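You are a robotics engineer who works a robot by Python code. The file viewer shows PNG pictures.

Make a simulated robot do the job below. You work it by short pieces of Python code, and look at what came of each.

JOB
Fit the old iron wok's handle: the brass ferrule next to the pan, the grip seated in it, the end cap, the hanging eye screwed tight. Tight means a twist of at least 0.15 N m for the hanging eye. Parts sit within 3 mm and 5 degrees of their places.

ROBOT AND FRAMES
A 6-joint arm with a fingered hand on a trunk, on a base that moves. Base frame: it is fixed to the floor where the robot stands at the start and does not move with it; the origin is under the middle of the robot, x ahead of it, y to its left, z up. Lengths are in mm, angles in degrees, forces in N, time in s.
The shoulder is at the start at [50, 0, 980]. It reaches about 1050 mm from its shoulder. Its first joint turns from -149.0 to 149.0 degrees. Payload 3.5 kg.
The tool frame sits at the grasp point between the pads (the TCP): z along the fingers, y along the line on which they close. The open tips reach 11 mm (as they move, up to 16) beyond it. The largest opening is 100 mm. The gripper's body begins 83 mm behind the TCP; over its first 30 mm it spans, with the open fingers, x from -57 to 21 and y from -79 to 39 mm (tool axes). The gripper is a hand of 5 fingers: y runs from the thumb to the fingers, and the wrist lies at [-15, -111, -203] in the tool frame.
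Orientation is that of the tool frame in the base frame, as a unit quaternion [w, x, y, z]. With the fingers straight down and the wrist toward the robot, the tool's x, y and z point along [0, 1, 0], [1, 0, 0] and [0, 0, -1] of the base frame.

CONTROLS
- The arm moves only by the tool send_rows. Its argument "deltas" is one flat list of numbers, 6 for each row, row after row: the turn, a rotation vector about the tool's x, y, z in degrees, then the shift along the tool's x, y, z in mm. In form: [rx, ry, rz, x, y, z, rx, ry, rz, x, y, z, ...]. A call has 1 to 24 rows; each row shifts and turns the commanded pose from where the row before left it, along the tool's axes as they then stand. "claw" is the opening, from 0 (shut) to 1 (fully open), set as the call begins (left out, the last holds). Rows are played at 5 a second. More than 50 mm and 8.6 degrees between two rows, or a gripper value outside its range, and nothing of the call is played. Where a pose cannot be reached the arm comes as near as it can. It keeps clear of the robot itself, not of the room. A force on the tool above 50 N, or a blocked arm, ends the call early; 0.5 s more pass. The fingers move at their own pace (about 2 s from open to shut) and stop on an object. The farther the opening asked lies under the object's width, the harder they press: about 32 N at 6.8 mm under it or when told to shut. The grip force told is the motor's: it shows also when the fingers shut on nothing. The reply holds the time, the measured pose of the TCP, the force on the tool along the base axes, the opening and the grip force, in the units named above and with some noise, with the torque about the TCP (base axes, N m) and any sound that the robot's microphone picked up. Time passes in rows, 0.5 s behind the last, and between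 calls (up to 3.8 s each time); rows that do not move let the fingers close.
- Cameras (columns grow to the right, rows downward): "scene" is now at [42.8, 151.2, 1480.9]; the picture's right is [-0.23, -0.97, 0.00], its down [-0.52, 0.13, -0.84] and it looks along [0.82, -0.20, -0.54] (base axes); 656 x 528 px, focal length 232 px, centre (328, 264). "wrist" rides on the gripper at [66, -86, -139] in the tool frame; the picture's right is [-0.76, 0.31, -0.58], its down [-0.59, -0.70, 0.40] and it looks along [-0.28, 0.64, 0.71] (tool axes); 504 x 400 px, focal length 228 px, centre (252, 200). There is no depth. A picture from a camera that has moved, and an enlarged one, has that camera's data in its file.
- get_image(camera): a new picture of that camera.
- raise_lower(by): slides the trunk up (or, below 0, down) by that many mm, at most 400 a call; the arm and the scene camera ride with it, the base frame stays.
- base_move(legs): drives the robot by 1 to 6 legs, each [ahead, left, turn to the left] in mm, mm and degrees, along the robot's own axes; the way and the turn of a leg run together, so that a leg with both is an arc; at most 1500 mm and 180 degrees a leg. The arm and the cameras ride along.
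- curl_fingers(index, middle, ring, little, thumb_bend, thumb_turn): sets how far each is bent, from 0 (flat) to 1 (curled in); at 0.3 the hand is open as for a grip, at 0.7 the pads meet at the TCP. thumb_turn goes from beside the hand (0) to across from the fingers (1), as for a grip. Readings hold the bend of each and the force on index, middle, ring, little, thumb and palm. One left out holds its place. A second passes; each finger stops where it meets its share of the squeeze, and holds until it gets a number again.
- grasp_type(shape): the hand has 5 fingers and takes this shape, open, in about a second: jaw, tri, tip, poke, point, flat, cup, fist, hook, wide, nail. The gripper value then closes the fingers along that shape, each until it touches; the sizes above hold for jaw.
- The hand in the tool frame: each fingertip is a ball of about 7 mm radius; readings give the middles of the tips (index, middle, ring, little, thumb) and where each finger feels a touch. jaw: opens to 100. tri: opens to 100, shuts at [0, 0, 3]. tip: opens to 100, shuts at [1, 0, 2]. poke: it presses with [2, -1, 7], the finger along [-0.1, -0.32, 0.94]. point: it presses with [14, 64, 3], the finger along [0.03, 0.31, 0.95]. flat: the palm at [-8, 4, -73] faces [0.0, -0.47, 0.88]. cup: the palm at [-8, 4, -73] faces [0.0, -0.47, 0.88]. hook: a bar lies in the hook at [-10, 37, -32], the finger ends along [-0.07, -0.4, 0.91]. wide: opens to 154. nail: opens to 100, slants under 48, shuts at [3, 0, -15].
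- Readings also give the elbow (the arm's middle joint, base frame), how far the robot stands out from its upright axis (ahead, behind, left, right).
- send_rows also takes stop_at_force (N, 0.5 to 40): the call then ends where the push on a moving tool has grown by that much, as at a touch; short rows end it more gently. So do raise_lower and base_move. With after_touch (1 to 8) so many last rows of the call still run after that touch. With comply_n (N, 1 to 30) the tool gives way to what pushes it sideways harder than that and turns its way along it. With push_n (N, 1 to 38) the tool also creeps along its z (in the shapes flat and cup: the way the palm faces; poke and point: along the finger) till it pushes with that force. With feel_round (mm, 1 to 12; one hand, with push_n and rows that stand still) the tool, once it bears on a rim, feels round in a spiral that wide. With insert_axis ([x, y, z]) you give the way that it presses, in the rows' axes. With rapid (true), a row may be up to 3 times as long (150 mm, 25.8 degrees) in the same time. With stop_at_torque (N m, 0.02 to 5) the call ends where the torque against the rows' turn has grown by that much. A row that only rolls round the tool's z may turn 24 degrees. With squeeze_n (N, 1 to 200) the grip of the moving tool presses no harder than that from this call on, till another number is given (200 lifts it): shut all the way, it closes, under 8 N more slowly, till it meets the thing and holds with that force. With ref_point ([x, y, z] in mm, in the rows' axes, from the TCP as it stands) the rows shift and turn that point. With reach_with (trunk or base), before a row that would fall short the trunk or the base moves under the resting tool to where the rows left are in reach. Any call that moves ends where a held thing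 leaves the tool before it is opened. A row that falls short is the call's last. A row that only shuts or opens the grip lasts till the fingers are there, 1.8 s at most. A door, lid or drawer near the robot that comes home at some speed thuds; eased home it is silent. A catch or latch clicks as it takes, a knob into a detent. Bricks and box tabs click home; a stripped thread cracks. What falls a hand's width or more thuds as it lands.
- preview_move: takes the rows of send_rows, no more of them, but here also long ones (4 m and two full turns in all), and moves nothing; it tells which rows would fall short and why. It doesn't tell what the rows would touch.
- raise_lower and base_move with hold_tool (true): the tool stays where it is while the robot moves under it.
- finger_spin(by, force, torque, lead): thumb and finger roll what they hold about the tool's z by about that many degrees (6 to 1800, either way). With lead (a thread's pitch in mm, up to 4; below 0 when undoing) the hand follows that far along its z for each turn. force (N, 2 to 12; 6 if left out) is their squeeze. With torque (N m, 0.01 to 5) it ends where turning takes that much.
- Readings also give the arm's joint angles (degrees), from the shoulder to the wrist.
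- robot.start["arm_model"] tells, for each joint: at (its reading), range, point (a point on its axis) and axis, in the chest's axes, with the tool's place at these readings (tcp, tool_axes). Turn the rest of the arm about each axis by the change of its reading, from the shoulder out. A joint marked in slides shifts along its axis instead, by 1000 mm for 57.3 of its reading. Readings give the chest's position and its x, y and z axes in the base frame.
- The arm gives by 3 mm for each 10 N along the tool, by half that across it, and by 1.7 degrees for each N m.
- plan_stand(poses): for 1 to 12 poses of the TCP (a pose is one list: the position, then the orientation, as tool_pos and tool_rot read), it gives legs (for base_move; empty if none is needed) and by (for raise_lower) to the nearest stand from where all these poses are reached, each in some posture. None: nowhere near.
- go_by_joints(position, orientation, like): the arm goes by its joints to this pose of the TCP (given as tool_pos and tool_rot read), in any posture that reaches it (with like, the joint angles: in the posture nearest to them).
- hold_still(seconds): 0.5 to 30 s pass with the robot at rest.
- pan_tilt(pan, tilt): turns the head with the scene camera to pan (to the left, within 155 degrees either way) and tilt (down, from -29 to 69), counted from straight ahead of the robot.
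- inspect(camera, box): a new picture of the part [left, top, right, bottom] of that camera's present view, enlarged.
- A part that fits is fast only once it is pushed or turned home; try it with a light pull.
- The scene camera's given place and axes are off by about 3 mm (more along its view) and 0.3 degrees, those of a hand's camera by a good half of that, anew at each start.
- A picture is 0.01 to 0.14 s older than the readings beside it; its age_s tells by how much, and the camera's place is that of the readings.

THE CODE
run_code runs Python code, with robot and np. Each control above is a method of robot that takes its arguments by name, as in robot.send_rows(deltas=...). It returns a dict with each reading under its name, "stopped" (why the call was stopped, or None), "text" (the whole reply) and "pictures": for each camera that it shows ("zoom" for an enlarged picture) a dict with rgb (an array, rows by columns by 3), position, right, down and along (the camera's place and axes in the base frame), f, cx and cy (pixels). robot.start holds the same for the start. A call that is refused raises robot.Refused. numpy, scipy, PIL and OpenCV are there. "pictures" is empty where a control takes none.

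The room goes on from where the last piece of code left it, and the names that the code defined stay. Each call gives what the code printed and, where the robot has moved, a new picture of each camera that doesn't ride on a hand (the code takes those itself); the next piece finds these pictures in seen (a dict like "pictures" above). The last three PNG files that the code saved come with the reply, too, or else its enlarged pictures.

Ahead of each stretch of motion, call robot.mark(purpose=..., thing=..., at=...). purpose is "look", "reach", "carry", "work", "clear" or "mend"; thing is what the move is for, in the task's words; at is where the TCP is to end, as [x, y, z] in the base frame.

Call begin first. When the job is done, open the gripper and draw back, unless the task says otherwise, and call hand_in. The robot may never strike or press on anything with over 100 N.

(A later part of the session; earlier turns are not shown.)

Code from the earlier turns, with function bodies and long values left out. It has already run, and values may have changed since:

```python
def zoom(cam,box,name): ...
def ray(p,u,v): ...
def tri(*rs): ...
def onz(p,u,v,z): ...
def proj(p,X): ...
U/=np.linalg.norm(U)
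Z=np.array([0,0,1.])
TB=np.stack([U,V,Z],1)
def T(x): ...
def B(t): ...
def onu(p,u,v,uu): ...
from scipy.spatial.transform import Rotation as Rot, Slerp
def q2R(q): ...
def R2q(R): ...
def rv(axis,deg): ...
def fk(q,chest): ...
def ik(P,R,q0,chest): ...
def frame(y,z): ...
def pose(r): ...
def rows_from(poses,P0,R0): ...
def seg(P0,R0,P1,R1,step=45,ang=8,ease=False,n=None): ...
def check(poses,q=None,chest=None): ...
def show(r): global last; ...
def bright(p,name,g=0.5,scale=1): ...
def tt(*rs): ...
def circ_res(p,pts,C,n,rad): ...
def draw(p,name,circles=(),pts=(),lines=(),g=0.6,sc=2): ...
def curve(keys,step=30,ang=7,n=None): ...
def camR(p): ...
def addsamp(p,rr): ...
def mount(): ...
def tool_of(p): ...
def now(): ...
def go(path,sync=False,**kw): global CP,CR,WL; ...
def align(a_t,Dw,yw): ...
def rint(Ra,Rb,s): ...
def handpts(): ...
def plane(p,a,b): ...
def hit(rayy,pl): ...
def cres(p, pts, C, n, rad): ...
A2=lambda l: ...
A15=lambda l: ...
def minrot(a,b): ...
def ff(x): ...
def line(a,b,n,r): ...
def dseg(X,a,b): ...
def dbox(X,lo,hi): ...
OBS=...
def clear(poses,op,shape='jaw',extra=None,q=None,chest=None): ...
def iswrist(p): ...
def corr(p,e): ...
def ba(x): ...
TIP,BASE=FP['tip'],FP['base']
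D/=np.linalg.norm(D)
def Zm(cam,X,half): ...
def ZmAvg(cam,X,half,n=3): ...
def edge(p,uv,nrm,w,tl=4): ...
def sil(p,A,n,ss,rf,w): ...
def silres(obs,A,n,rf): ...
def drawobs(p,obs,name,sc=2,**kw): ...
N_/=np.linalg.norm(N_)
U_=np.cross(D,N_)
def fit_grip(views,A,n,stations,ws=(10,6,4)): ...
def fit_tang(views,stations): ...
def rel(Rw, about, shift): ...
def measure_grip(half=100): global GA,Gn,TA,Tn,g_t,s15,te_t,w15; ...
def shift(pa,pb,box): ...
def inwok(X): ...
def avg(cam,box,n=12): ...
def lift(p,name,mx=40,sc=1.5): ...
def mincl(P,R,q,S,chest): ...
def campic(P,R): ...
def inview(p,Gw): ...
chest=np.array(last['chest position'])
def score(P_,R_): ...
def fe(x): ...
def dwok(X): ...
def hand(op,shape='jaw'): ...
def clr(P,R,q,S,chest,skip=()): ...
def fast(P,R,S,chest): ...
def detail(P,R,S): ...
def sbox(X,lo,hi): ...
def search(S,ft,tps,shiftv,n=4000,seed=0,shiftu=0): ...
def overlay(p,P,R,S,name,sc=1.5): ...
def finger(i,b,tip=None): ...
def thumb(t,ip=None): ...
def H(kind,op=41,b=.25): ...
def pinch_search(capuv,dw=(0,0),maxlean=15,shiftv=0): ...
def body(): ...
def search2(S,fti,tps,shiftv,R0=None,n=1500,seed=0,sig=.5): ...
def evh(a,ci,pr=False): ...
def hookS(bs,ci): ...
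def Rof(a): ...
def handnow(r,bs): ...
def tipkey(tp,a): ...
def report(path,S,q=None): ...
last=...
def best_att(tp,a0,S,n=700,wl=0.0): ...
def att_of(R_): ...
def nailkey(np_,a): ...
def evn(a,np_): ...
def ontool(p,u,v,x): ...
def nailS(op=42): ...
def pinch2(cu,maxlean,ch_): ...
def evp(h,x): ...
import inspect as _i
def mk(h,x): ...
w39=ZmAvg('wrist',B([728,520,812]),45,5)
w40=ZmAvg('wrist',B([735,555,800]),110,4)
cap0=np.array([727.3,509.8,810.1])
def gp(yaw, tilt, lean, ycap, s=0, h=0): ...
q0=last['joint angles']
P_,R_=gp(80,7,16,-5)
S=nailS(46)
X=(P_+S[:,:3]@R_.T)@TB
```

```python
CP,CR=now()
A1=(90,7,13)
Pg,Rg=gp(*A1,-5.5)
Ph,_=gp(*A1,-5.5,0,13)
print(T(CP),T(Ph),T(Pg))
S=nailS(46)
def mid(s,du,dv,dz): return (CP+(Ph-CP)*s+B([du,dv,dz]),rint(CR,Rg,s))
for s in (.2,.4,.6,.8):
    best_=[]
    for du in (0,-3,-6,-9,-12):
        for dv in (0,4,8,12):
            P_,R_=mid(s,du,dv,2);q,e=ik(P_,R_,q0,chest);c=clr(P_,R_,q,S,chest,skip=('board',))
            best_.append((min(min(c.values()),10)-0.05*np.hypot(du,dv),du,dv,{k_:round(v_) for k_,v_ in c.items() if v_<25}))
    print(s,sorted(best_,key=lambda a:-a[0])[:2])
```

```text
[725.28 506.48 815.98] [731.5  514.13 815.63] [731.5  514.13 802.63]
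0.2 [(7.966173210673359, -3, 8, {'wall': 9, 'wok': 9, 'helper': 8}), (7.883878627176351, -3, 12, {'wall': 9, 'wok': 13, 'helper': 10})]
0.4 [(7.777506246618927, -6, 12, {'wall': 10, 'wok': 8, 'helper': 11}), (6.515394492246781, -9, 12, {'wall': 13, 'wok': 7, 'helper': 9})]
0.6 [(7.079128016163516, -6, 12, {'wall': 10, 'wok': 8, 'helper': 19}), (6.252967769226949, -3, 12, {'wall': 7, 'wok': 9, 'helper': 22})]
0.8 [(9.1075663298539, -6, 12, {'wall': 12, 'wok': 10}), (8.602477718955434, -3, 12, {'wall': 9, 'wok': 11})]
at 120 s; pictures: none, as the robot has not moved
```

```python
keys=[(CP,CR),mid(.2,-4,11,2),mid(.45,-6,16,3),mid(.75,-5,13,2),(Ph,Rg)]
path=curve(keys,step=12,ang=6)
report(path,S)
okp=True
q=q0
for P_,R_ in path:
    q,e=ik(P_,R_,q,chest);c=clr(P_,R_,q,S,chest,skip=('board',)); okp&=min(c.values())>6.5
print(okp,len(path))
if okp:
    robot.mark(purpose='mend',thing='end cap',at=[float(a) for a in Pg])
    r=go(path,claw=0.46,stop_at_force=4)
    P,R=now()
    w41=ZmAvg('wrist',B(cap0+[0,8,5]),55,3)
    tipsW=[P+R@np.array(last['fingertips'][0]),P+R@np.array(last['fingertips'][4])]
    print(last['fingertips'],[T(t) for t in tipsW])
    draw(w41,'w41.png',circles=[(B(cap0+[0,0,7]),Z,13.2)],pts=tipsW+[B([u_,530,810.1]) for u_ in (700,720,740,760)])
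```

```text
[747. 534. 830.] [-22. 104.  16. -16. -69.   4.] {'wall': 10, 'board': 19, 'wok': 11, 'helper': 7}
[744. 541. 830.] [-22. 105.  16. -12. -69.  -2.] {'wall': 10, 'board': 20, 'wok': 11, 'helper': 8}
[741. 547. 831.] [-21.  105.   16.1  -8.  -68.   -9. ] {'wall': 9, 'board': 21, 'wok': 12, 'helper': 10}
[738. 552. 831.] [-21.  105.   16.3  -4.  -68.  -16. ] {'wall': 9, 'board': 22, 'wok': 12, 'helper': 12}
[735. 554. 830.] [-20.  105.   16.4  -1.  -69.  -22. ] {'wall': 9, 'board': 22, 'wok': 11, 'helper': 14}
[733. 556. 830.] [-19.  105.   16.6   3.  -69.  -29. ] {'wall': 10, 'board': 22, 'wok': 10, 'helper': 17}
[731. 557. 829.] [-19.  105.   16.8   7.  -71.  -36. ] {'wall': 10, 'board': 22, 'wok': 10, 'helper': 21}
[729. 557. 828.] [-18.  105.   17.1  10.  -72.  -43. ] {'wall': 10, 'board': 22, 'wok': 10}
[727. 556. 827.] [-17.  105.   17.5  14.  -74.  -49. ] {'wall': 11, 'board': 22, 'wok': 11}
[726. 552. 826.] [-16.  104.   17.8  17.  -76.  -56. ] {'wall': 11, 'board': 22, 'wok': 10}
[726. 546. 825.] [-15.  104.   18.2  19.  -79.  -62. ] {'wall': 10, 'board': 22, 'wok': 10}
True 11
t 122.4 stop None T [731.89 513.52 814.6 ] F(T) [-0.26 -0.5   0.1 ] tq [0.0, -0.01, 0.01] w 45.9 ff 0.0 q [-15.1, 104.4, 0.0, 18.1, 20.0, -78.6, -62.9]
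  tool [730.47 513.75 813.57] cmd-meas [1.02 0.37 2.06] [0.2  0.19 0.43]
[[0.3, 29.6, -14.4], [-9.7, -12.2, -32.4], [-22.7, -16.1, -40.0], [-32.4, -15.4, -48.8], [1.3, -29.3, -12.5]] [array([726.65, 544.78, 823.86]), array([726.59, 486.06, 828.88])]
at 122 s; pictures: scene, w41.png
```

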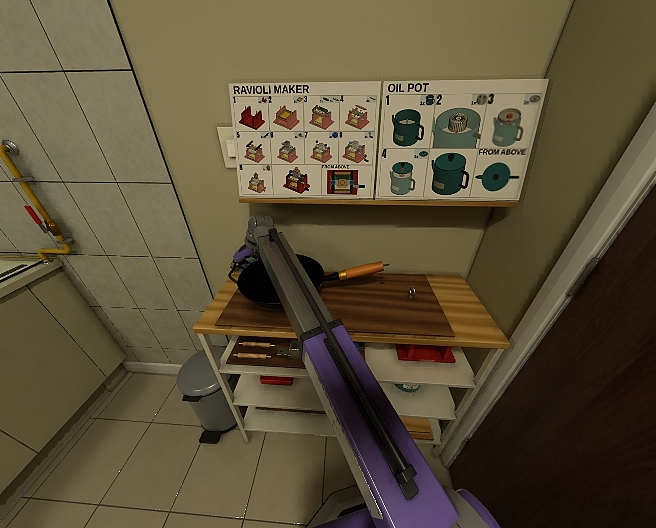

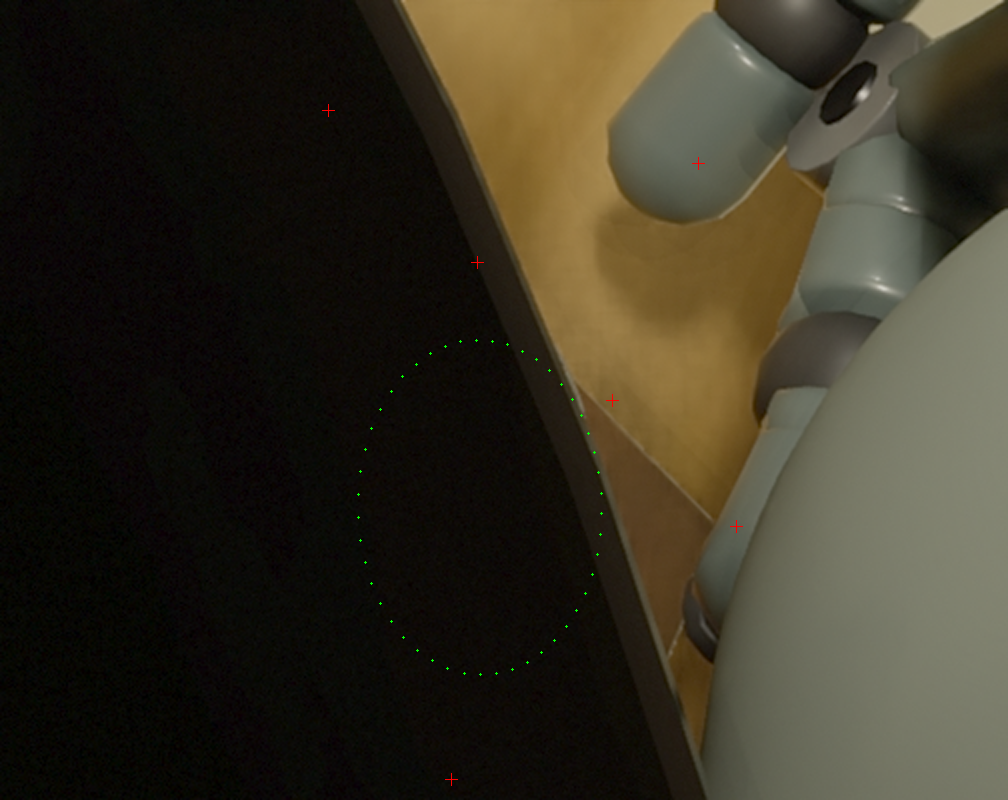

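```python
def gq(h,dv=-2): return (Pg+B([0,dv,h]),Rg)
path=[gq(h) for h in [9,5,3,1.5,0,-1,-2,-3,-4,-5]]
report([path[0],path[4]],S)
r=go(path,stop_at_force=2.5)
P,R=now()
tipsW=[P+R@np.array(last['fingertips'][0]),P+R@np.array(last['fingertips'][4])]
print(last['fingertips'],last['finger forces'],[T(t) for t in tipsW])
w42=ZmAvg('wrist',B(cap0+[0,18,5]),45,3)
draw(w42,'w42.png',circles=[(B(cap0+[0,0,7]),Z,13.2)],pts=tipsW+[B([u_,530,810.1]) for u_ in (700,720,740,760)])
```

```text
[726. 544. 821.] [-15.  104.   18.1  20.  -78.  -62. ] {'wall': 10, 'board': 18, 'wok': 9}
[726. 544. 812.] [-15. 103.  18.  20. -78. -63.] {'wall': 10, 'board': 9, 'wok': 10}
t 124.1 stop stopped in row 6: the force on the tool changed by as much as was asked; the commanded pose now lies on the row's line, as far along as the tool got T [731.44 511.92 804.2 ] F(T) [-0.45 -0.24 -0.2 ] tq [0.05, 0.0, 0.0] w 45.9 ff 0.1 q [-15.0, 103.6, 0.0, 18.0, 20.0, -78.0, -63.1]
  | stopped in row 6: the force on the tool changed by as much as was asked; the commanded pose now lies on the row's line, as far along as the tool got
  tool [731.84 513.12 802.8 ] cmd-meas [0. 0. 0.] [0. 0. 0.]
[[0.3, 29.6, -14.4], [-9.7, -12.2, -32.4], [-22.7, -16.1, -40.0], [-32.4, -15.4, -48.8], [1.3, -29.3, -12.5]] [0.1, 0.0, 0.1, 0.0, 0.0, 0.0] [array([728.03, 544.14, 813.12]), array([727.98, 485.41, 818.1 ])]
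at 124 s; pictures: scene, w42.png
```

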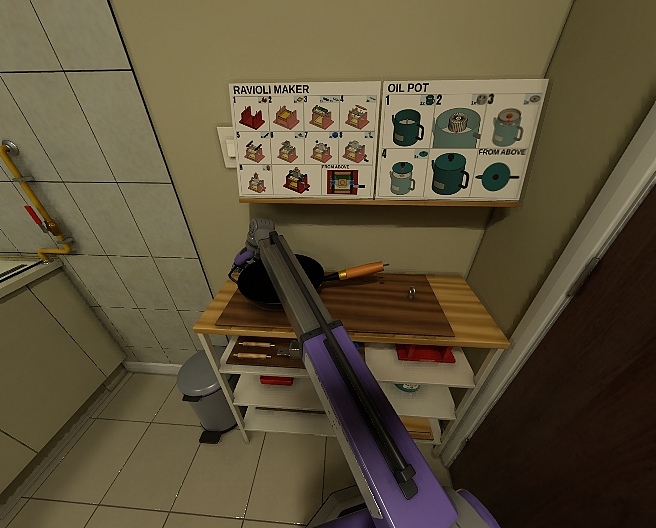

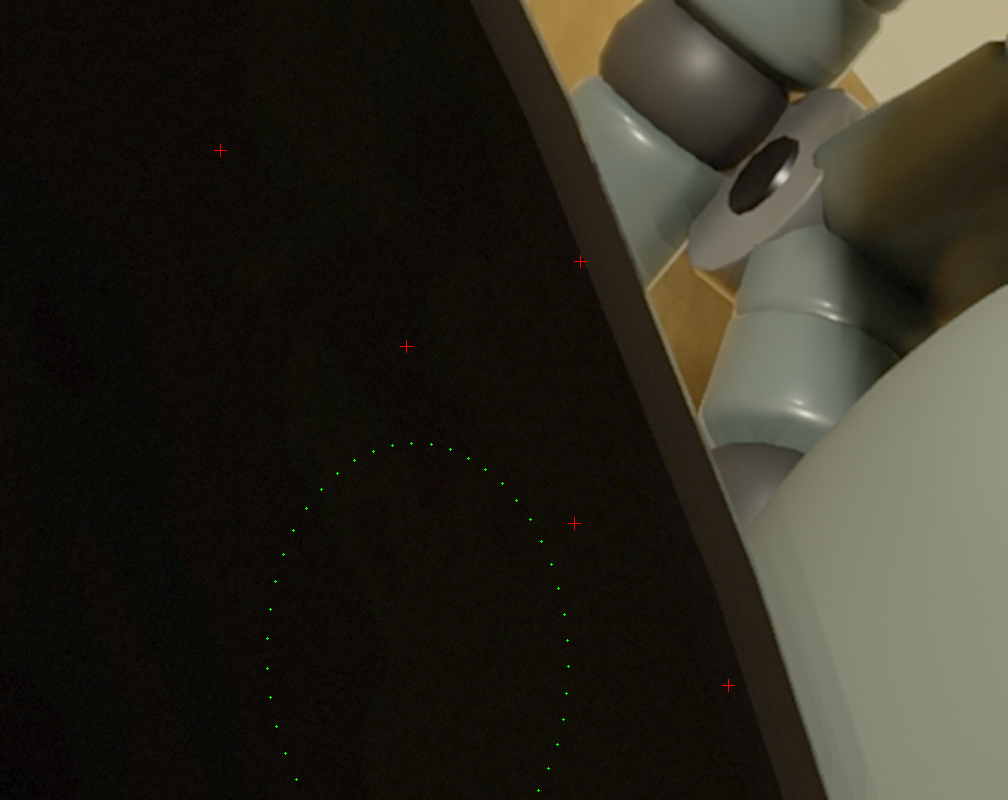

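```python
P0,R0=CP.copy(),Rg
r=go([(P0+B([0,d_,0]),R0) for d_ in (1.5,3.5,5.5,5.5,5.5)],sync=True,push_n=2.5)
P,R=now()
tipsW=[P+R@np.array(last['fingertips'][0]),P+R@np.array(last['fingertips'][4])]
print(last['fingertips'],last['finger forces'],[T(t) for t in tipsW])
```

```text
t 125.5 stop None T [730.97 518.89 803.  ] F(T) [ 0.17 -0.89  1.6 ] tq [-0.05, 0.02, 0.0] w 45.8 ff 0.0 q [-15.5, 103.6, 0.0, 18.1, 19.5, -77.8, -62.2]
  | mean force: [-0.15, -0.63, 3.01]
  | touch: [-, -, -, -, [7.0, -24.4, -6.1]]
  tool [732.62 517.12 802.32] cmd-meas [-0.78  1.49  0.48] [-0.19 -0.04 -0.06]
[[0.3, 29.6, -14.4], [-9.7, -12.2, -32.4], [-22.7, -16.1, -40.0], [-32.4, -15.4, -48.8], [1.3, -29.3, -12.5]] [0.0, 0.0, 0.1, 0.1, 2.3, 0.1] [array([729.15, 548.24, 812.48]), array([728.49, 489.54, 817.77])]
at 126 s; pictures: scene
```

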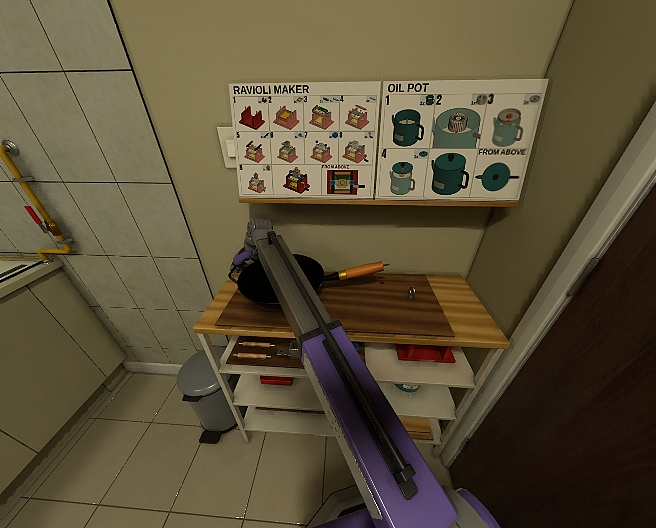

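```python
CR=Rg
r=go([(CP,CR)]*3,sync=True,claw=0,squeeze_n=6,push_n=3)
P,R=now()
tipsW=[P+R@np.array(last['fingertips'][0]),P+R@np.array(last['fingertips'][4])]
print(last['fingertips'],last['finger forces'],[T(t) for t in tipsW])
print(last['touch'] if 'touch' in last else None)
```

```text
t 128.1 stop None T [732.45 517.15 800.5 ] F(T) [ 0.47 -1.53  2.8 ] tq [0.0, 0.06, 0.03] w 23.8 ff 6.3 q [-15.4, 103.4, 0.0, 18.1, 19.7, -77.6, -62.4]
  | mean force: [-0.06, -1.31, 3.45]
  | touch: [[3.8, 14.4, -13.3], -, -, -, [4.6, -15.5, -13.6]]
  tool [733.07 516.62 800.82] cmd-meas [-0.45  0.5   1.5 ] [ 0.02 -0.01 -0.09]
[[3.0, 19.2, -13.8], [-8.2, -15.8, -46.7], [-23.0, -18.5, -55.5], [-32.1, -17.0, -62.5], [2.9, -19.5, -16.1]] [5.7, 0.0, 0.0, 0.1, 8.7, 0.0] [array([727.07, 537.24, 811.17]), array([726.59, 499.1 , 818.11])]
[[3.8, 14.4, -13.3], None, None, None, [4.6, -15.5, -13.6]]
at 128 s; pictures: scene
```

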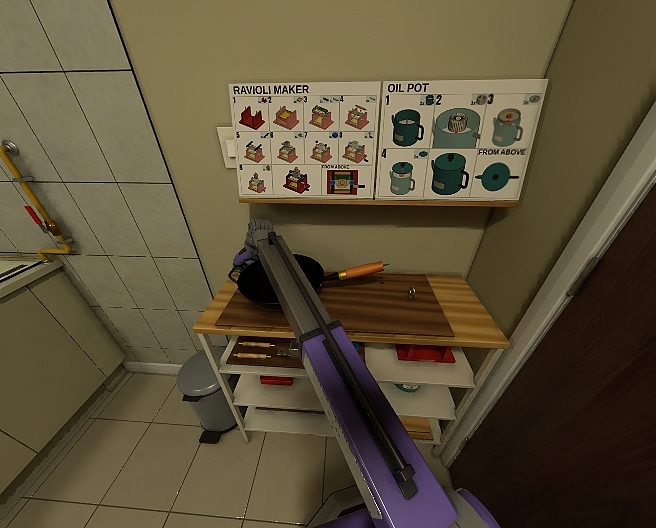

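```python
robot.mark(purpose='carry',thing='end cap',at=[float(a) for a in TIP-D*5])
P0,R0=CP.copy(),Rg
r=go([(P0+Z*3,R0),(P0+Z*8,R0),(P0+B([0,1,15]),R0),(P0+B([0,3,22]),R0)])
P,R=now()
print(last['fingertips'],last['finger forces'])
w43=ZmAvg('wrist',P+R@[3,0,-13],40,3)
tipsW=[P+R@np.array(last['fingertips'][0]),P+R@np.array(last['fingertips'][4])]
draw(w43,'w43.png',pts=tipsW)
```

```text
t 129.4 stop None T [733.42 521.11 822.5 ] F(T) [ 0.32  0.31 -0.9 ] tq [0.04, -0.01, -0.01] w 23.2 ff 5.8 q [-15.6, 104.9, 0.0, 18.5, 19.5, -79.0, -61.7]
  | touch: [[3.8, 13.8, -14.5], -, -, -, [4.7, -13.2, -14.8]]
  tool [731.53 520.29 822.91] cmd-meas [ 1.54 -0.67 -0.09] [-0.04  0.05 -0.06]
[[3.0, 19.2, -13.8], [-8.1, -15.0, -47.3], [-23.0, -20.6, -54.8], [-32.1, -17.0, -62.5], [3.7, -19.9, -14.8]] [5.2, 0.0, 0.0, 0.1, 5.0, 0.0]
at 129 s; pictures: scene, w43.png
```

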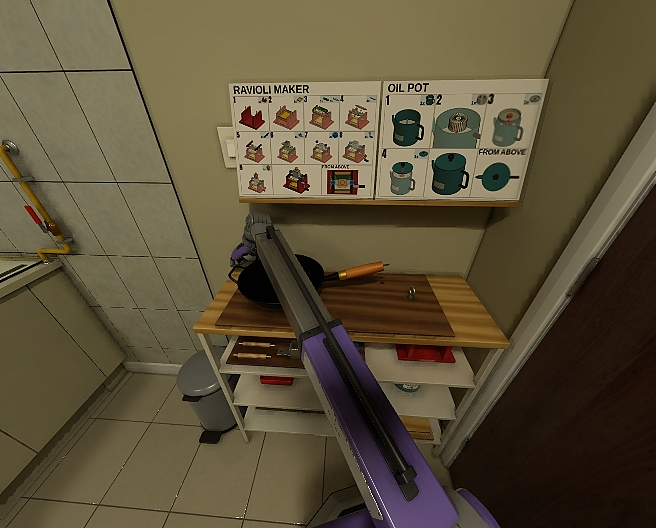

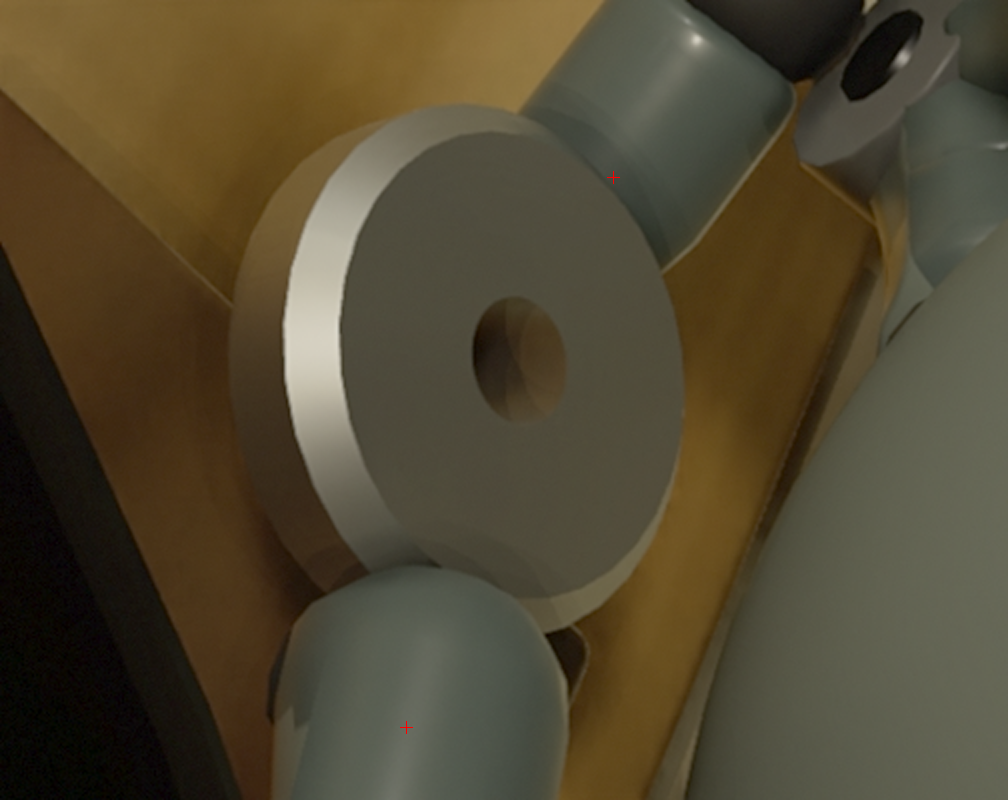

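```python
from scipy.optimize import least_squares
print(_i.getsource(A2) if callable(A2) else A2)
def refine(p,C,n,rad,arc=None,w=4,N=72,sgn=0):
    # sub-pixel edge points near a projected circle
    g=np.mean((p['rgb']/255.)**0.6,2).astype('float32')
    from scipy.ndimage import map_coordinates,gaussian_filter
    g=gaussian_filter(g,0.8)
    n=np.array(n,float);n/=np.linalg.norm(n);a=p['right']-n*(p['right']@n);a/=np.linalg.norm(a);b=np.cross(n,a)
    if b@p['down']<0:b=-b
    out=[]
    for t in np.linspace(0,360,N,endpoint=False):
        if arc is not None and not any(lo<=t<=hi for lo,hi in arc): continue
        f_=lambda t:proj(p,C+rad*(a*np.cos(np.radians(t))+b*np.sin(np.radians(t))))
        q=f_(t);tg=f_(t+1)-f_(t-1);tg/=np.linalg.norm(tg);nn=np.array([tg[1],-tg[0]])
        s=np.linspace(-w,w,int(8*w)+1);v_=map_coordinates(g,[q[1]+s*nn[1]-.5,q[0]+s*nn[0]-.5],order=1)
        d_=np.abs(np.gradient(v_));i=np.argmax(d_)
        if 1<i<len(s)-2 and d_[i]>0.002: out.append(q+s[i]*nn)
    return np.array(out)
top=np.array([(342,310),(350,250),(380,185),(430,143),(480,132),(540,146),(620,212),(672,305),(684,400),(668,500),(625,570),(550,597),(480,583),(420,545),(370,460),(347,380)])/2
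ch=np.array([(284,330),(295,250),(335,175),(400,118),(460,104),(290,400),(315,490),(355,560),(560,628),(610,600),(650,540)])/2
bot=np.array([(230,350),(240,270),(275,195),(330,142),(238,440),(270,530),(310,580)])/2
hole=np.array([(472,355),(485,312),(515,296),(550,318),(566,365),(555,408),(525,423),(488,402)])/2
def capfit(p,top,ch,bot,hole,x0,free_r=False):
    P_,R_=tool_of(p) if False else (P,R)
    def res(x):
        n=np.array([x[3],x[4],1.]);n/=np.linalg.norm(n);nw=R_@n;C=P_+R_@x[:3]
        rt,hc,hb,rh=(x[5:9] if free_r else (13.2,2.5,7,3.5))
        o=[cres(p,top,C,nw,rt)]
        if len(ch):o.append(cres(p,ch,C+nw*hc,nw,15.3))
        if len(bot):o.append(cres(p,bot,C+nw*hb,nw,15.3))
        if len(hole):o.append(cres(p,hole,C,nw,rh))
        return np.concatenate(o)
    s=least_squares(res,np.r_[x0,[13.2,2.5,7,3.5]] if free_r else x0,diff_step=1e-3,loss='soft_l1',f_scale=.15)
    return s.x,np.sqrt(np.mean(s.fun**2))
nd=R.T@(-Z);print(nd/nd[2])
x0=np.r_[2,1,-17,nd[:2]/nd[2]]
for fr in (False,True): print(capfit(w43,top,ch,bot,hole,x0,fr))
```

```text
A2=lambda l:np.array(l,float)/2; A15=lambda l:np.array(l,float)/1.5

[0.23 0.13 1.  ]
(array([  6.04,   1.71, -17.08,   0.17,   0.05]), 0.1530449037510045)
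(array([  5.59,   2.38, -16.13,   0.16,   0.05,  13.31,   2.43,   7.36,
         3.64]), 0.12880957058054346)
at 129 s; pictures: none, as the robot has not moved
```

```python
print(T(TIP),T(D),T(BASE))
capT=np.array([6.0,1.7,-17.1]); nT=np.array([0.17,0.05,1.]);nT/=np.linalg.norm(nT)
Sc=np.r_[nailS(24),[[4,1,-14,16.5]]]
Ri=align(nT,D,U)
def ins(d,R_=None,off=np.zeros(3)):
    R_=Ri if R_ is None else R_
    return (TIP+D*d+off-R_@(capT+7*nT),R_)
print(T(ins(-28)[0]),np.round(Rot.from_matrix(Rof((0,0,0)).T@Ri).as_rotvec(degrees=True)))
CP,CR=P0+B([0,3,22]),Rg
keys=[(CP,CR),(B([724,534,858]),Rof((72,5,16))),(B([706,530,905]),Rof((45,0,13))),(B([672,475,940]),Rof((20,0,2))),(B([635,330,970]),Rof((3,0,-18))),(B([616,140,995]),Rof((0,0,-42))),(B([612,15,990]),Rof((0,0,-57))),ins(-28)]
path=curve(keys,step=40,ang=7.5);print(len(path))
report(path,Sc)
```

```text
[611.87   7.45 946.44] [-0.    0.95 -0.31] [611.37 154.35 899.29]
[609.43 -13.58 944.01] [ 2. 62. -2.]
23
[727. 549. 849.] [-17.  106.   18.2  15.  -76.  -54. ] {'wall': 10, 'ledge': 18, 'wok': 18}
[725. 555. 863.] [-19.  107.   17.9  10.  -74.  -45. ] {'wall': 13, 'ledge': 8, 'wok': 22}
[724. 555. 877.] [-20.  108.   17.5   6.  -73.  -37. ] {'wall': 15, 'ledge': 1, 'wok': 23}
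[722. 553. 891.] [-20.  109.   17.3   2.  -72.  -28. ] {'wall': 18, 'ledge': -10, 'wok': 21}
[720. 551. 904.] [-21. 110.  17.  -2. -72. -20.] {'wall': 21, 'ledge': -14, 'wok': 24, 'helper': 22}
[717. 548. 917.] [-22.  111.   16.8  -7.  -73.  -11. ] {'ledge': -7, 'helper': 20}
[712. 540. 928.] [-23.  112.   16.6  -9.  -74.   -3. ] {'ledge': 2, 'helper': 23}
[704. 525. 938.] [-22.  113.   16.1 -11.  -76.    4. ] {'ledge': 12}
[696. 503. 947.] [-22.  114.   15.3 -12.  -78.   11. ] {'ledge': 15}
[688. 479. 956.] [-21.  115.   14.5 -12.  -80.   17. ] {'ledge': 17}
[678. 445. 965.] [-19.  117.   12.9 -10.  -80.   21. ] {'ledge': 21}
[668. 402. 973.] [-15.  119.   11.1  -7.  -81.   24. ] {}
[659. 357. 980.] [-12.  121.    9.4  -3.  -81.   27. ] {}
[653. 314. 986.] [ -7.  122.    7.9   2.  -81.   28. ] {}
[647. 274. 993.] [ -2.  123.    6.7   8.  -80.   27. ] {}
[643. 234. 999.] [  4.  124.    5.7  16.  -80.   25. ] {}
[ 639.  193. 1004.] [ 10.  124.    4.9  23.  -81.   23. ] {}
[ 636.  152. 1007.] [ 17.  124.    4.2  31.  -81.   21. ] {}
[ 635.  111. 1006.] [ 23.  123.    3.9  39.  -82.   19. ] {}
[ 633.   66. 1005.] [ 30.  121.    3.8  47.  -83.   16. ] {}
[ 632.   25. 1002.] [ 36. 119.   4.  54. -85.  14.] {}
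[631.  -5. 994.] [ 40.  117.    4.1  60.  -87.   12. ] {}
[630. -24. 952.] [ 43.  111.    3.8  65.  -88.    7. ] {'tang': 13}
at 129 s; pictures: none, as the robot has not moved
```

```python
keys=[(CP,CR),(B([726,538,834]),Rof((64,4,14))),(B([716,540,862]),Rof((36,0,14))),(B([704,522,905]),Rof((18,0,11))),(B([668,462,942]),Rof((6,0,1))),(B([632,325,968]),Rof((0,0,-19))),(B([614,140,990]),Rof((0,0,-42))),(B([610,10,984]),Rof((0,0,-57))),ins(-30)]
path=curve(keys,step=42,ang=7.8);print(len(path))
report(path,Sc)
pv=robot.preview_move(deltas=rows_from(path,CP,CR)) if len(path)<=24 else None
print(pv['text'][:600] if pv else None)
```

```text
24
[729. 548. 836.] [-17.  105.   18.2  16.  -76.  -54. ] {'wall': 8, 'board': 13, 'wok': 19}
[729. 555. 839.] [-18.  105.   17.8  11.  -73.  -45. ] {'wall': 7, 'board': 17, 'wok': 22}
[730. 558. 844.] [-19.  105.   17.5   7.  -71.  -36. ] {'wall': 7, 'board': 22, 'wok': 23}
[730. 559. 849.] [-20.  106.   17.2   2.  -70.  -27. ] {'wall': 8, 'wok': 23, 'helper': 24}
[730. 558. 855.] [-22. 106.  17.  -4. -69. -18.] {'wall': 10, 'ledge': 24, 'wok': 24, 'helper': 18}
[730. 558. 863.] [-23. 107.  17.  -9. -70.  -9.] {'wall': 14, 'ledge': 20, 'helper': 13}
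[729. 556. 874.] [-24. 107.  17. -14. -71.  -1.] {'wall': 18, 'ledge': 18, 'helper': 11}
[727. 551. 888.] [-25.  108.   17.3 -18.  -74.    8. ] {'wall': 22, 'ledge': 14, 'helper': 13}
[724. 540. 908.] [-25.  110.   17.5 -22.  -78.   15. ] {'ledge': 12, 'helper': 9}
[716. 523. 927.] [-25.  111.   17.2 -23.  -81.   21. ] {'ledge': 17, 'helper': 20}
[697. 489. 947.] [-24.  114.   15.6 -21.  -83.   27. ] {'ledge': 19}
[682. 452. 960.] [-22.  116.   13.8 -19.  -84.   30. ] {'ledge': 24}
[670. 412. 969.] [-18.  118.   11.8 -14.  -83.   31. ] {}
[660. 370. 976.] [-14.  120.    9.8  -8.  -82.   32. ] {}
[652. 327. 981.] [-10.  121.    8.1  -3.  -81.   32. ] {}
[647. 286. 987.] [ -4.  123.    6.7   5.  -80.   30. ] {}
[642. 244. 993.] [  2.  124.    5.6  12.  -80.   28. ] {}
[638. 202. 999.] [  8.  124.    4.7  20.  -80.   25. ] {}
[ 635.  161. 1002.] [ 15.  124.    4.1  29.  -81.   22. ] {}
[ 633.  118. 1002.] [ 22.  123.    3.7  37.  -81.   19. ] {}
[ 631.   73. 1000.] [ 29.  121.    3.6  45.  -83.   16. ] {}
[630.  29. 997.] [ 35.  119.    3.7  53.  -85.   13. ] {}
[629.  -5. 992.] [ 40. 117.   4.  59. -86.  11.] {}
[630. -26. 953.] [ 43.  111.    3.9  65.  -88.    7. ] {'tang': 15}
every row is in reach
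fingertips at the last pose, as now bent (base frame): [[593.0, -208.0, 953.0], [552.0, -233.0, 960.0], [543.0, -245.0, 950.0], [543.0, -256.0, 945.0], [555.0, -199.0, 954.0]]
at 129 s; pictures: scene
```

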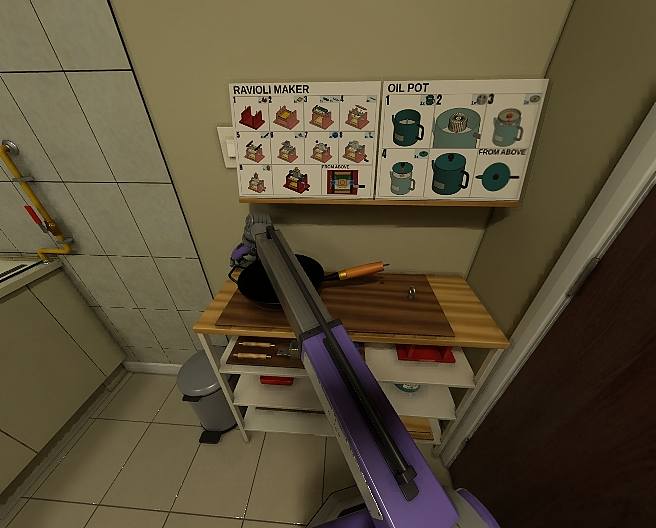

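```python
keys=[(CP,CR),(B([723,540,834]),Rof((64,4,14))),(B([715,544,862]),Rof((36,0,14))),(B([705,528,905]),Rof((17,0,11))),(B([668,464,942]),Rof((5,0,1))),(B([632,325,968]),Rof((0,0,-19))),(B([614,140,990]),Rof((0,0,-42))),(B([610,5,984]),Rof((0,0,-57))),ins(-30)]
path=curve(keys,step=34,ang=6);n_=len(path)
q=last['joint angles'];mn={}
for P_,R_ in path:
    q,e=ik(P_,R_,q,chest);c=clr(P_,R_,q,Sc,chest)
    for k_,v_ in c.items(): mn[k_]=min(mn.get(k_,999),v_)
print(n_,{k_:round(v_) for k_,v_ in mn.items()})
if min(mn.values())>8.5:
    robot.mark(purpose='carry',thing='end cap',at=[float(a) for a in ins(0)[0]])
    r=go(path[:15])
    if r['stopped'] is None: r=go(path[15:])
    P,R=now()
    print(last['fingertips'],last['finger forces'])
    w44=ZmAvg('wrist',P+R@(capT+nT*20),50,3); s44=ZmAvg('scene',TIP-D*10,22,4)
    draw(w44,'w44.png',circles=[(P+R@capT,R@nT,13.2)],pts=[TIP])
    draw(s44,'s44.png',circles=[(P+R@capT,R@nT,13.2)],pts=[TIP],sc=1.5)
```

```text
30 {'tang': 15, 'ferr': 71, 'wall': 9, 'side': 73, 'ledge': 15, 'board': 13, 'eye': 57, 'wok': 18, 'helper': 11, 'bin': 352, 'grip': 32, 'base': 476}
t 132.8 stop None T [665.01 461.88 941.6 ] F(T) [ 0.28 -0.23 -1.3 ] tq [-0.03, -0.01, 0.0] w 23.2 ff 6.1 q [-22.8, 115.5, 0.0, 14.5, -20.8, -84.5, 31.1]
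  | touch: [[4.4, 13.7, -14.3], -, -, -, [4.7, -14.1, -15.3]]
  tool [665.86 461.85 942.  ] cmd-meas [ 1.01 -0.77  0.91] [ 0.08  0.2  -0.22]
t 136.7 stop None T [609.44 -13.66 941.7 ] F(T) [ 0.32 -0.01 -0.3 ] tq [-0.04, 0.02, 0.01] w 23.2 ff 6.3 q [42.6, 111.1, 0.0, 3.8, 64.7, -87.8, 7.2]
  | touch: [[4.1, 13.7, -14.3], -, -, -, [3.9, -14.0, -16.0]]
  tool [609.9  -13.15 944.16] cmd-meas [-0.46 -2.33  0.46] [-0.03  0.34 -0.21]
[[3.2, 18.1, -14.2], [-8.4, -14.7, -49.2], [-23.0, -20.6, -54.8], [-32.1, -17.0, -62.5], [1.9, -20.3, -15.4]] [5.4, 0.0, 0.1, 0.0, 5.2, 0.0]
at 137 s; pictures: scene, w44.png, s44.png
```

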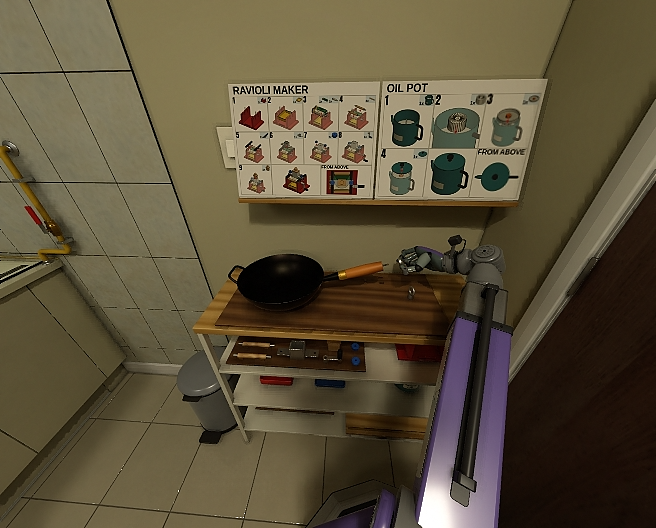

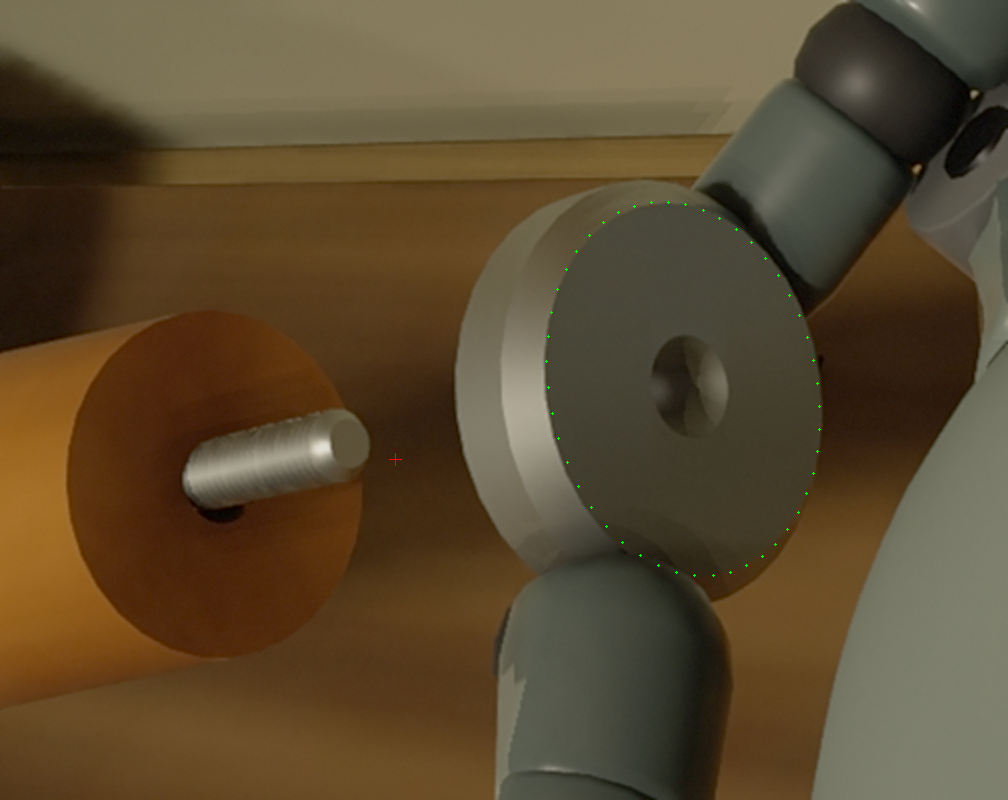

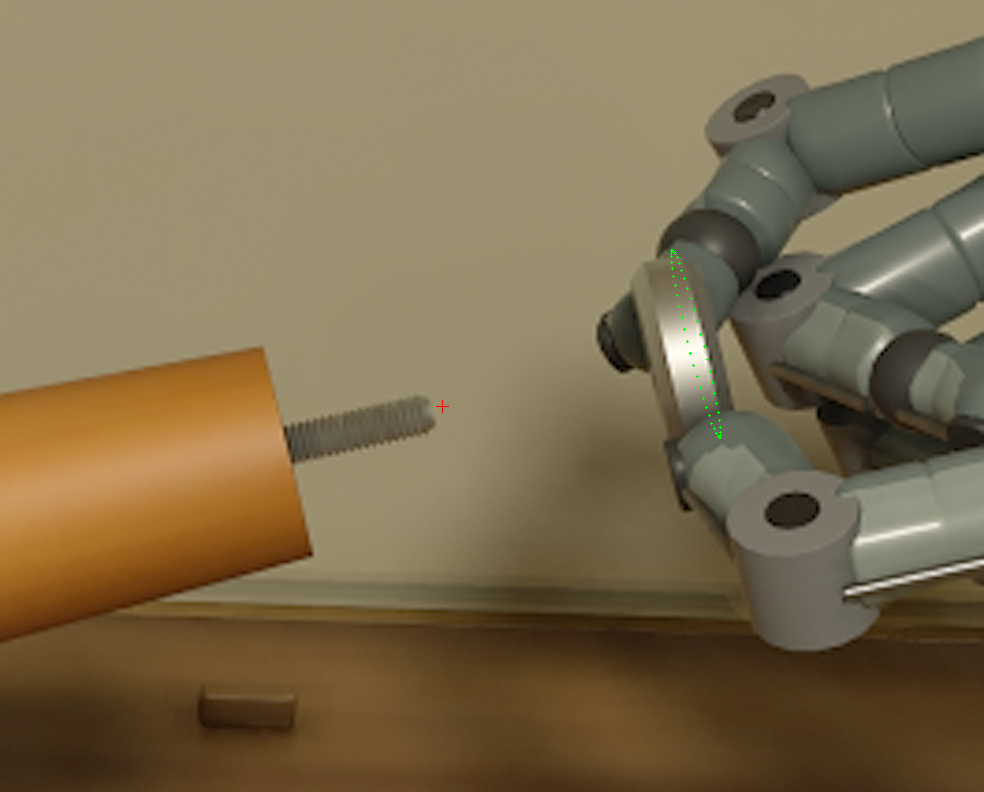

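```python
s45=ZmAvg('scene',TIP-D*8,14,6)
w45=ZmAvg('wrist',P+R@(capT+nT*20),45,5)
print(s45['f'],w45['f'])
draw(s45,'s45.png',sc=2,g=0.7)
draw(w45,'w45.png',sc=2,g=0.55)
X=onz(s44,248/1.5,708/1.5,811);print(T(X))
sd=ZmAvg('scene',X,14,3);draw(sd,'sd.png',sc=1,g=0.6)
```

```text
3718.7 1273.8
[729.88   4.1  811.  ]
at 137 s; pictures: s45.png, w45.png, sd.png
```

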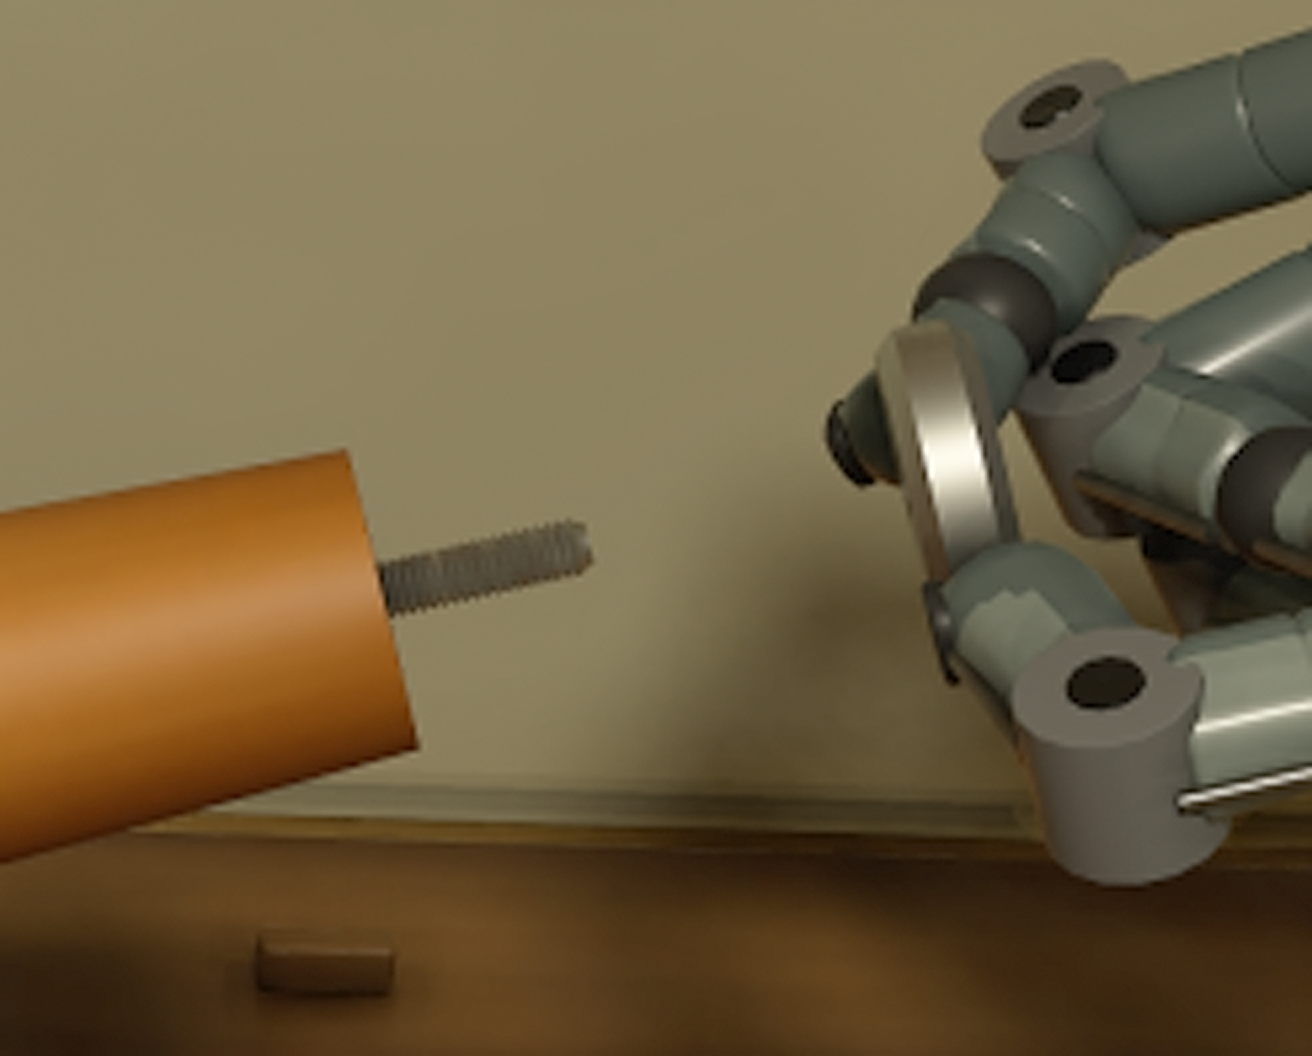

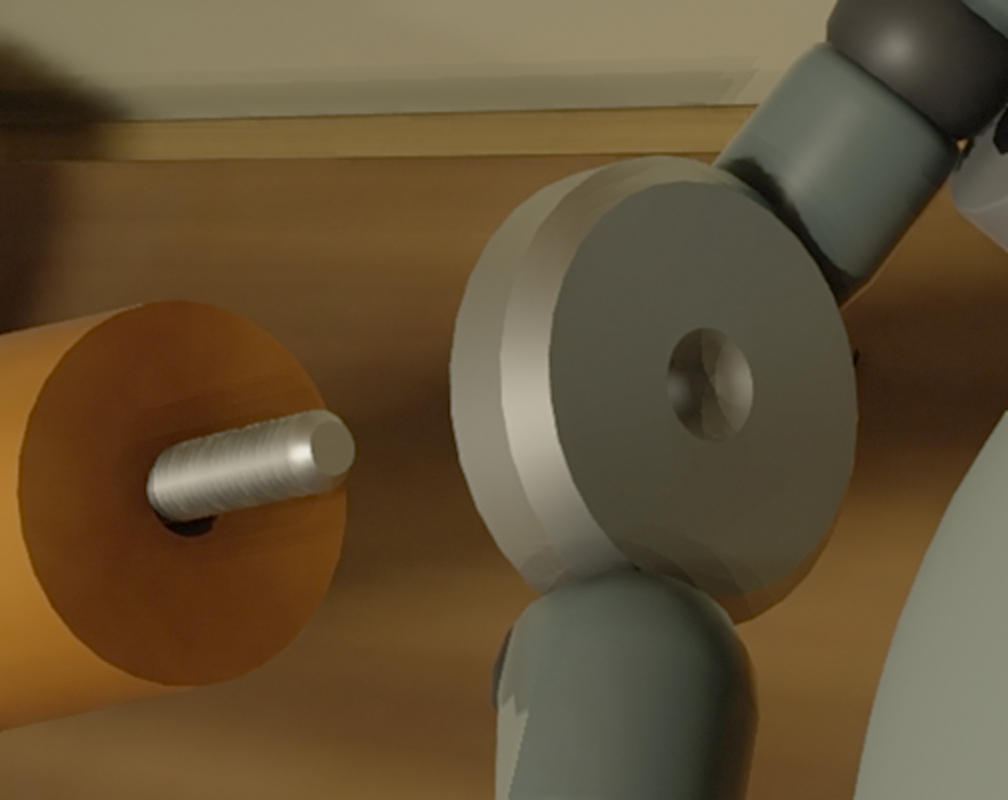

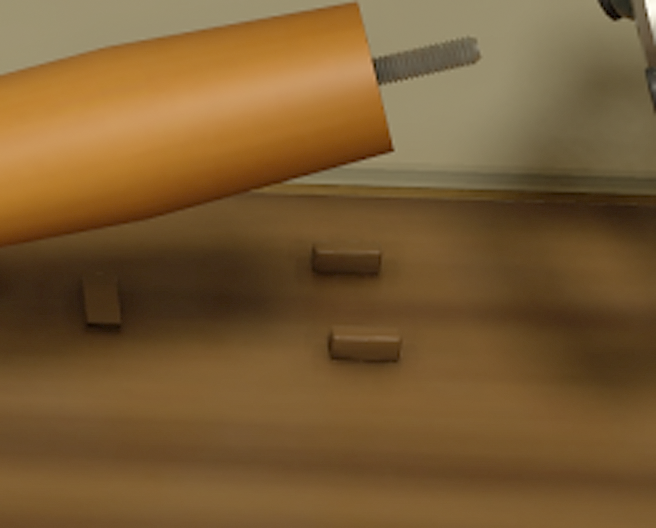

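```python
top=A2([(550,370),(556,300),(580,235),(620,195),(680,181),(730,190),(790,235),(835,300),(857,400),(848,480),(810,560),(765,592),(720,597),(660,580),(600,520),(565,450)])
ch=A2([(500,380),(508,300),(535,225),(590,172),(655,156),(506,440),(528,510),(565,570),(745,620),(800,580)])
bot=A2([(450,385),(458,310),(490,235),(540,188),(458,455),(485,530),(525,582)])
hole=A2([(667,385),(680,343),(707,327),(738,345),(753,388),(742,428),(715,442),(682,425)])
butt=A2([(19,490),(30,400),(70,335),(130,303),(180,300),(240,318),(300,380),(346,500),(335,580),(290,650),(230,681),(180,686),(110,660),(50,595)])
tipc=A2([(332,447)])[0]
tipring=A2([(311,447),(318,422),(332,416),(348,428),(354,450),(348,472),(334,478),(318,468)])
x,e=capfit(w45,top,ch,bot,hole,np.r_[capT,.17,.05]);print(x,e)
nT=np.array([x[3],x[4],1]);nT/=np.linalg.norm(nT);capT=x[:3]
print('cap axis vs D',T(R@nT),T(D))
# butt circle
def rb(y):
    n=D+U_*y[3]+N_*y[4];n/=np.linalg.norm(n);return cres(w45,butt,TIP+D*21+y[:3],n,14.75)
s=least_squares(rb,np.zeros(5),diff_step=None,x_scale=[1,1,1,.02,.02],loss='soft_l1',f_scale=.15);print('butt',T(s.x[:3]),s.x[3:],np.sqrt(np.mean(s.fun**2)))
Bt=TIP+D*21+s.x[:3]
Cb=P+R@(capT+7*nT)
o,d=ray(w45,*tipc)
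# scene: axial distance from tip to the cap's flat face, and lateral offset
os_,ds_=ray(s45,590/2,546/2)
def onplane(p,u,v,X0,n):
    o,d=ray(p,u,v);return o+d*((X0-o)@n)/(d@n)
st=onplane(s45,590/2,546/2,TIP,U); sb=onplane(s45,385/2,590/2,TIP,U)
sc=onplane(s45,(897+915-877)/2/2*0+ 920/2,480/2,Cb,U)
print('scene tip',T(st),'butt',T(sb),(sb-st)@D,'capflat',T(sc),(st-sc)@D)
for dist in (29.5,30.5,31.5,32.5,33.5,34.5):
    X=onplane(w45,*tipc,Cb+D*dist,D); print(dist,T(X),'lat',(X-Cb)@U_,(X-Cb)@N_,'to butt',(Bt-X)@D,(Bt-X)@U_,(Bt-X)@N_)
print(T(U_),T(N_))
```

```text
[  6.24   1.13 -17.75   0.18   0.07] 0.14524884953880363
cap axis vs D [ 0.02  0.95 -0.31] [-0.    0.95 -0.31]
butt [-2.8  -2.52  6.06] [-0.09 -0.02] 0.10640363261645637
scene tip [611.87   8.61 945.27] butt [611.87  27.51 939.51] 19.755705892614237 capflat [612.03 -21.49 953.76] 31.249432034622316
29.5 [611.07   9.82 949.62] lat -0.8978083196690548 3.0378789021879986 to butt 15.459789208080608 -2.012865337322627 1.2383124831196568
30.5 [611.6   10.62 948.82] lat -0.36663084711512434 2.520053250428397 to butt 14.459789208080576 -2.544042809876557 1.7561381348792586
31.5 [612.13  11.41 948.02] lat 0.1645466254387136 2.0022275986687688 to butt 13.459789208080625 -3.075220282430396 2.273963786638887
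32.5 [612.66  12.2  947.22] lat 0.6957240979926451 1.4844019469091667 to butt 12.459789208080593 -3.6063977549843265 2.7917894383984887
33.5 [613.19  13.   946.41] lat 1.2269015705465747 0.966576295149565 to butt 11.459789208080561 -4.137575227538258 3.3096150901580903
34.5 [613.72  13.79 945.61] lat 1.7580790431004145 0.44875064338993664 to butt 10.459789208080611 -4.668752700092095 3.827440741917719
[ 1.  0. -0.] [-0.    0.31  0.95]
at 137 s; pictures: none, as the robot has not moved
```

```python
nw=R@nT;Ct=P+R@capT
chS=A2([(951,345),(965,400),(980,465),(996,540)]);botS=A2([(899,360),(908,410),(923,480),(942,555)]);topS=A2([(978,365),(988,410),(1002,470),(1016,530)])
rS,dS=s45['right'],s45['down']
def rs(y):
    C=Ct+rS*y[0]+dS*y[1]
    return np.r_[cres(s45,chS,C+2.5*nw,nw,15.3),cres(s45,botS,C+7*nw,nw,15.3),cres(s45,topS,C,nw,13.2),3*cres(s45,A2([(942,322)]),C+2.5*nw,nw,15.3)]
for y0 in ([1.5,0.],[2.5,1.]):
    s=least_squares(rs,y0,diff_step=1e-2);print(s.x,s.fun.round(2))
sh=rS*s.x[0]+dS*s.x[1]
out=[]
for dist in (30,31,32,33):
    X=onplane(w45,*tipc,Ct+7*nw+D*dist,D)
    print(dist,proj(s45,X+sh)*2,'lat',(X-Ct-7*nw)@U_,(X-Ct-7*nw)@N_)
X=onplane(w45,*tipc,Ct+7*nw+D*32,D)
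draw(s45,'s45o.png',circles=[(Ct+sh,nw,13.2),(Ct+sh+2.5*nw,nw,15.3),(Ct+sh+7*nw,nw,15.3),(X+sh,D,2.1),(X+sh+D*20,D,3)],g=0.7)
```

```text
[ 0.9  -3.16] [ 0.3   0.3   0.3   0.45 -0.09 -0.43 -0.54 -0.12 -0.21 -0.32 -0.26  0.09
  0.18]
[3.17 2.57] [-0.26 -0.49 -0.66 -0.75 -0.25 -0.23 -0.19 -0.23 -0.22 -0.4  -0.47 -0.36
  0.05]
30 [612.   540.39] lat -0.6322195833920624 2.778966076308172
31 [601.68 544.22] lat -0.10104211083813279 2.2611404245485702
32 [591.39 548.04] lat 0.4301353617157051 1.7433147727889418
33 [581.12 551.85] lat 0.9613128342696365 1.2254891210294483
at 137 s; pictures: s45o.png
```

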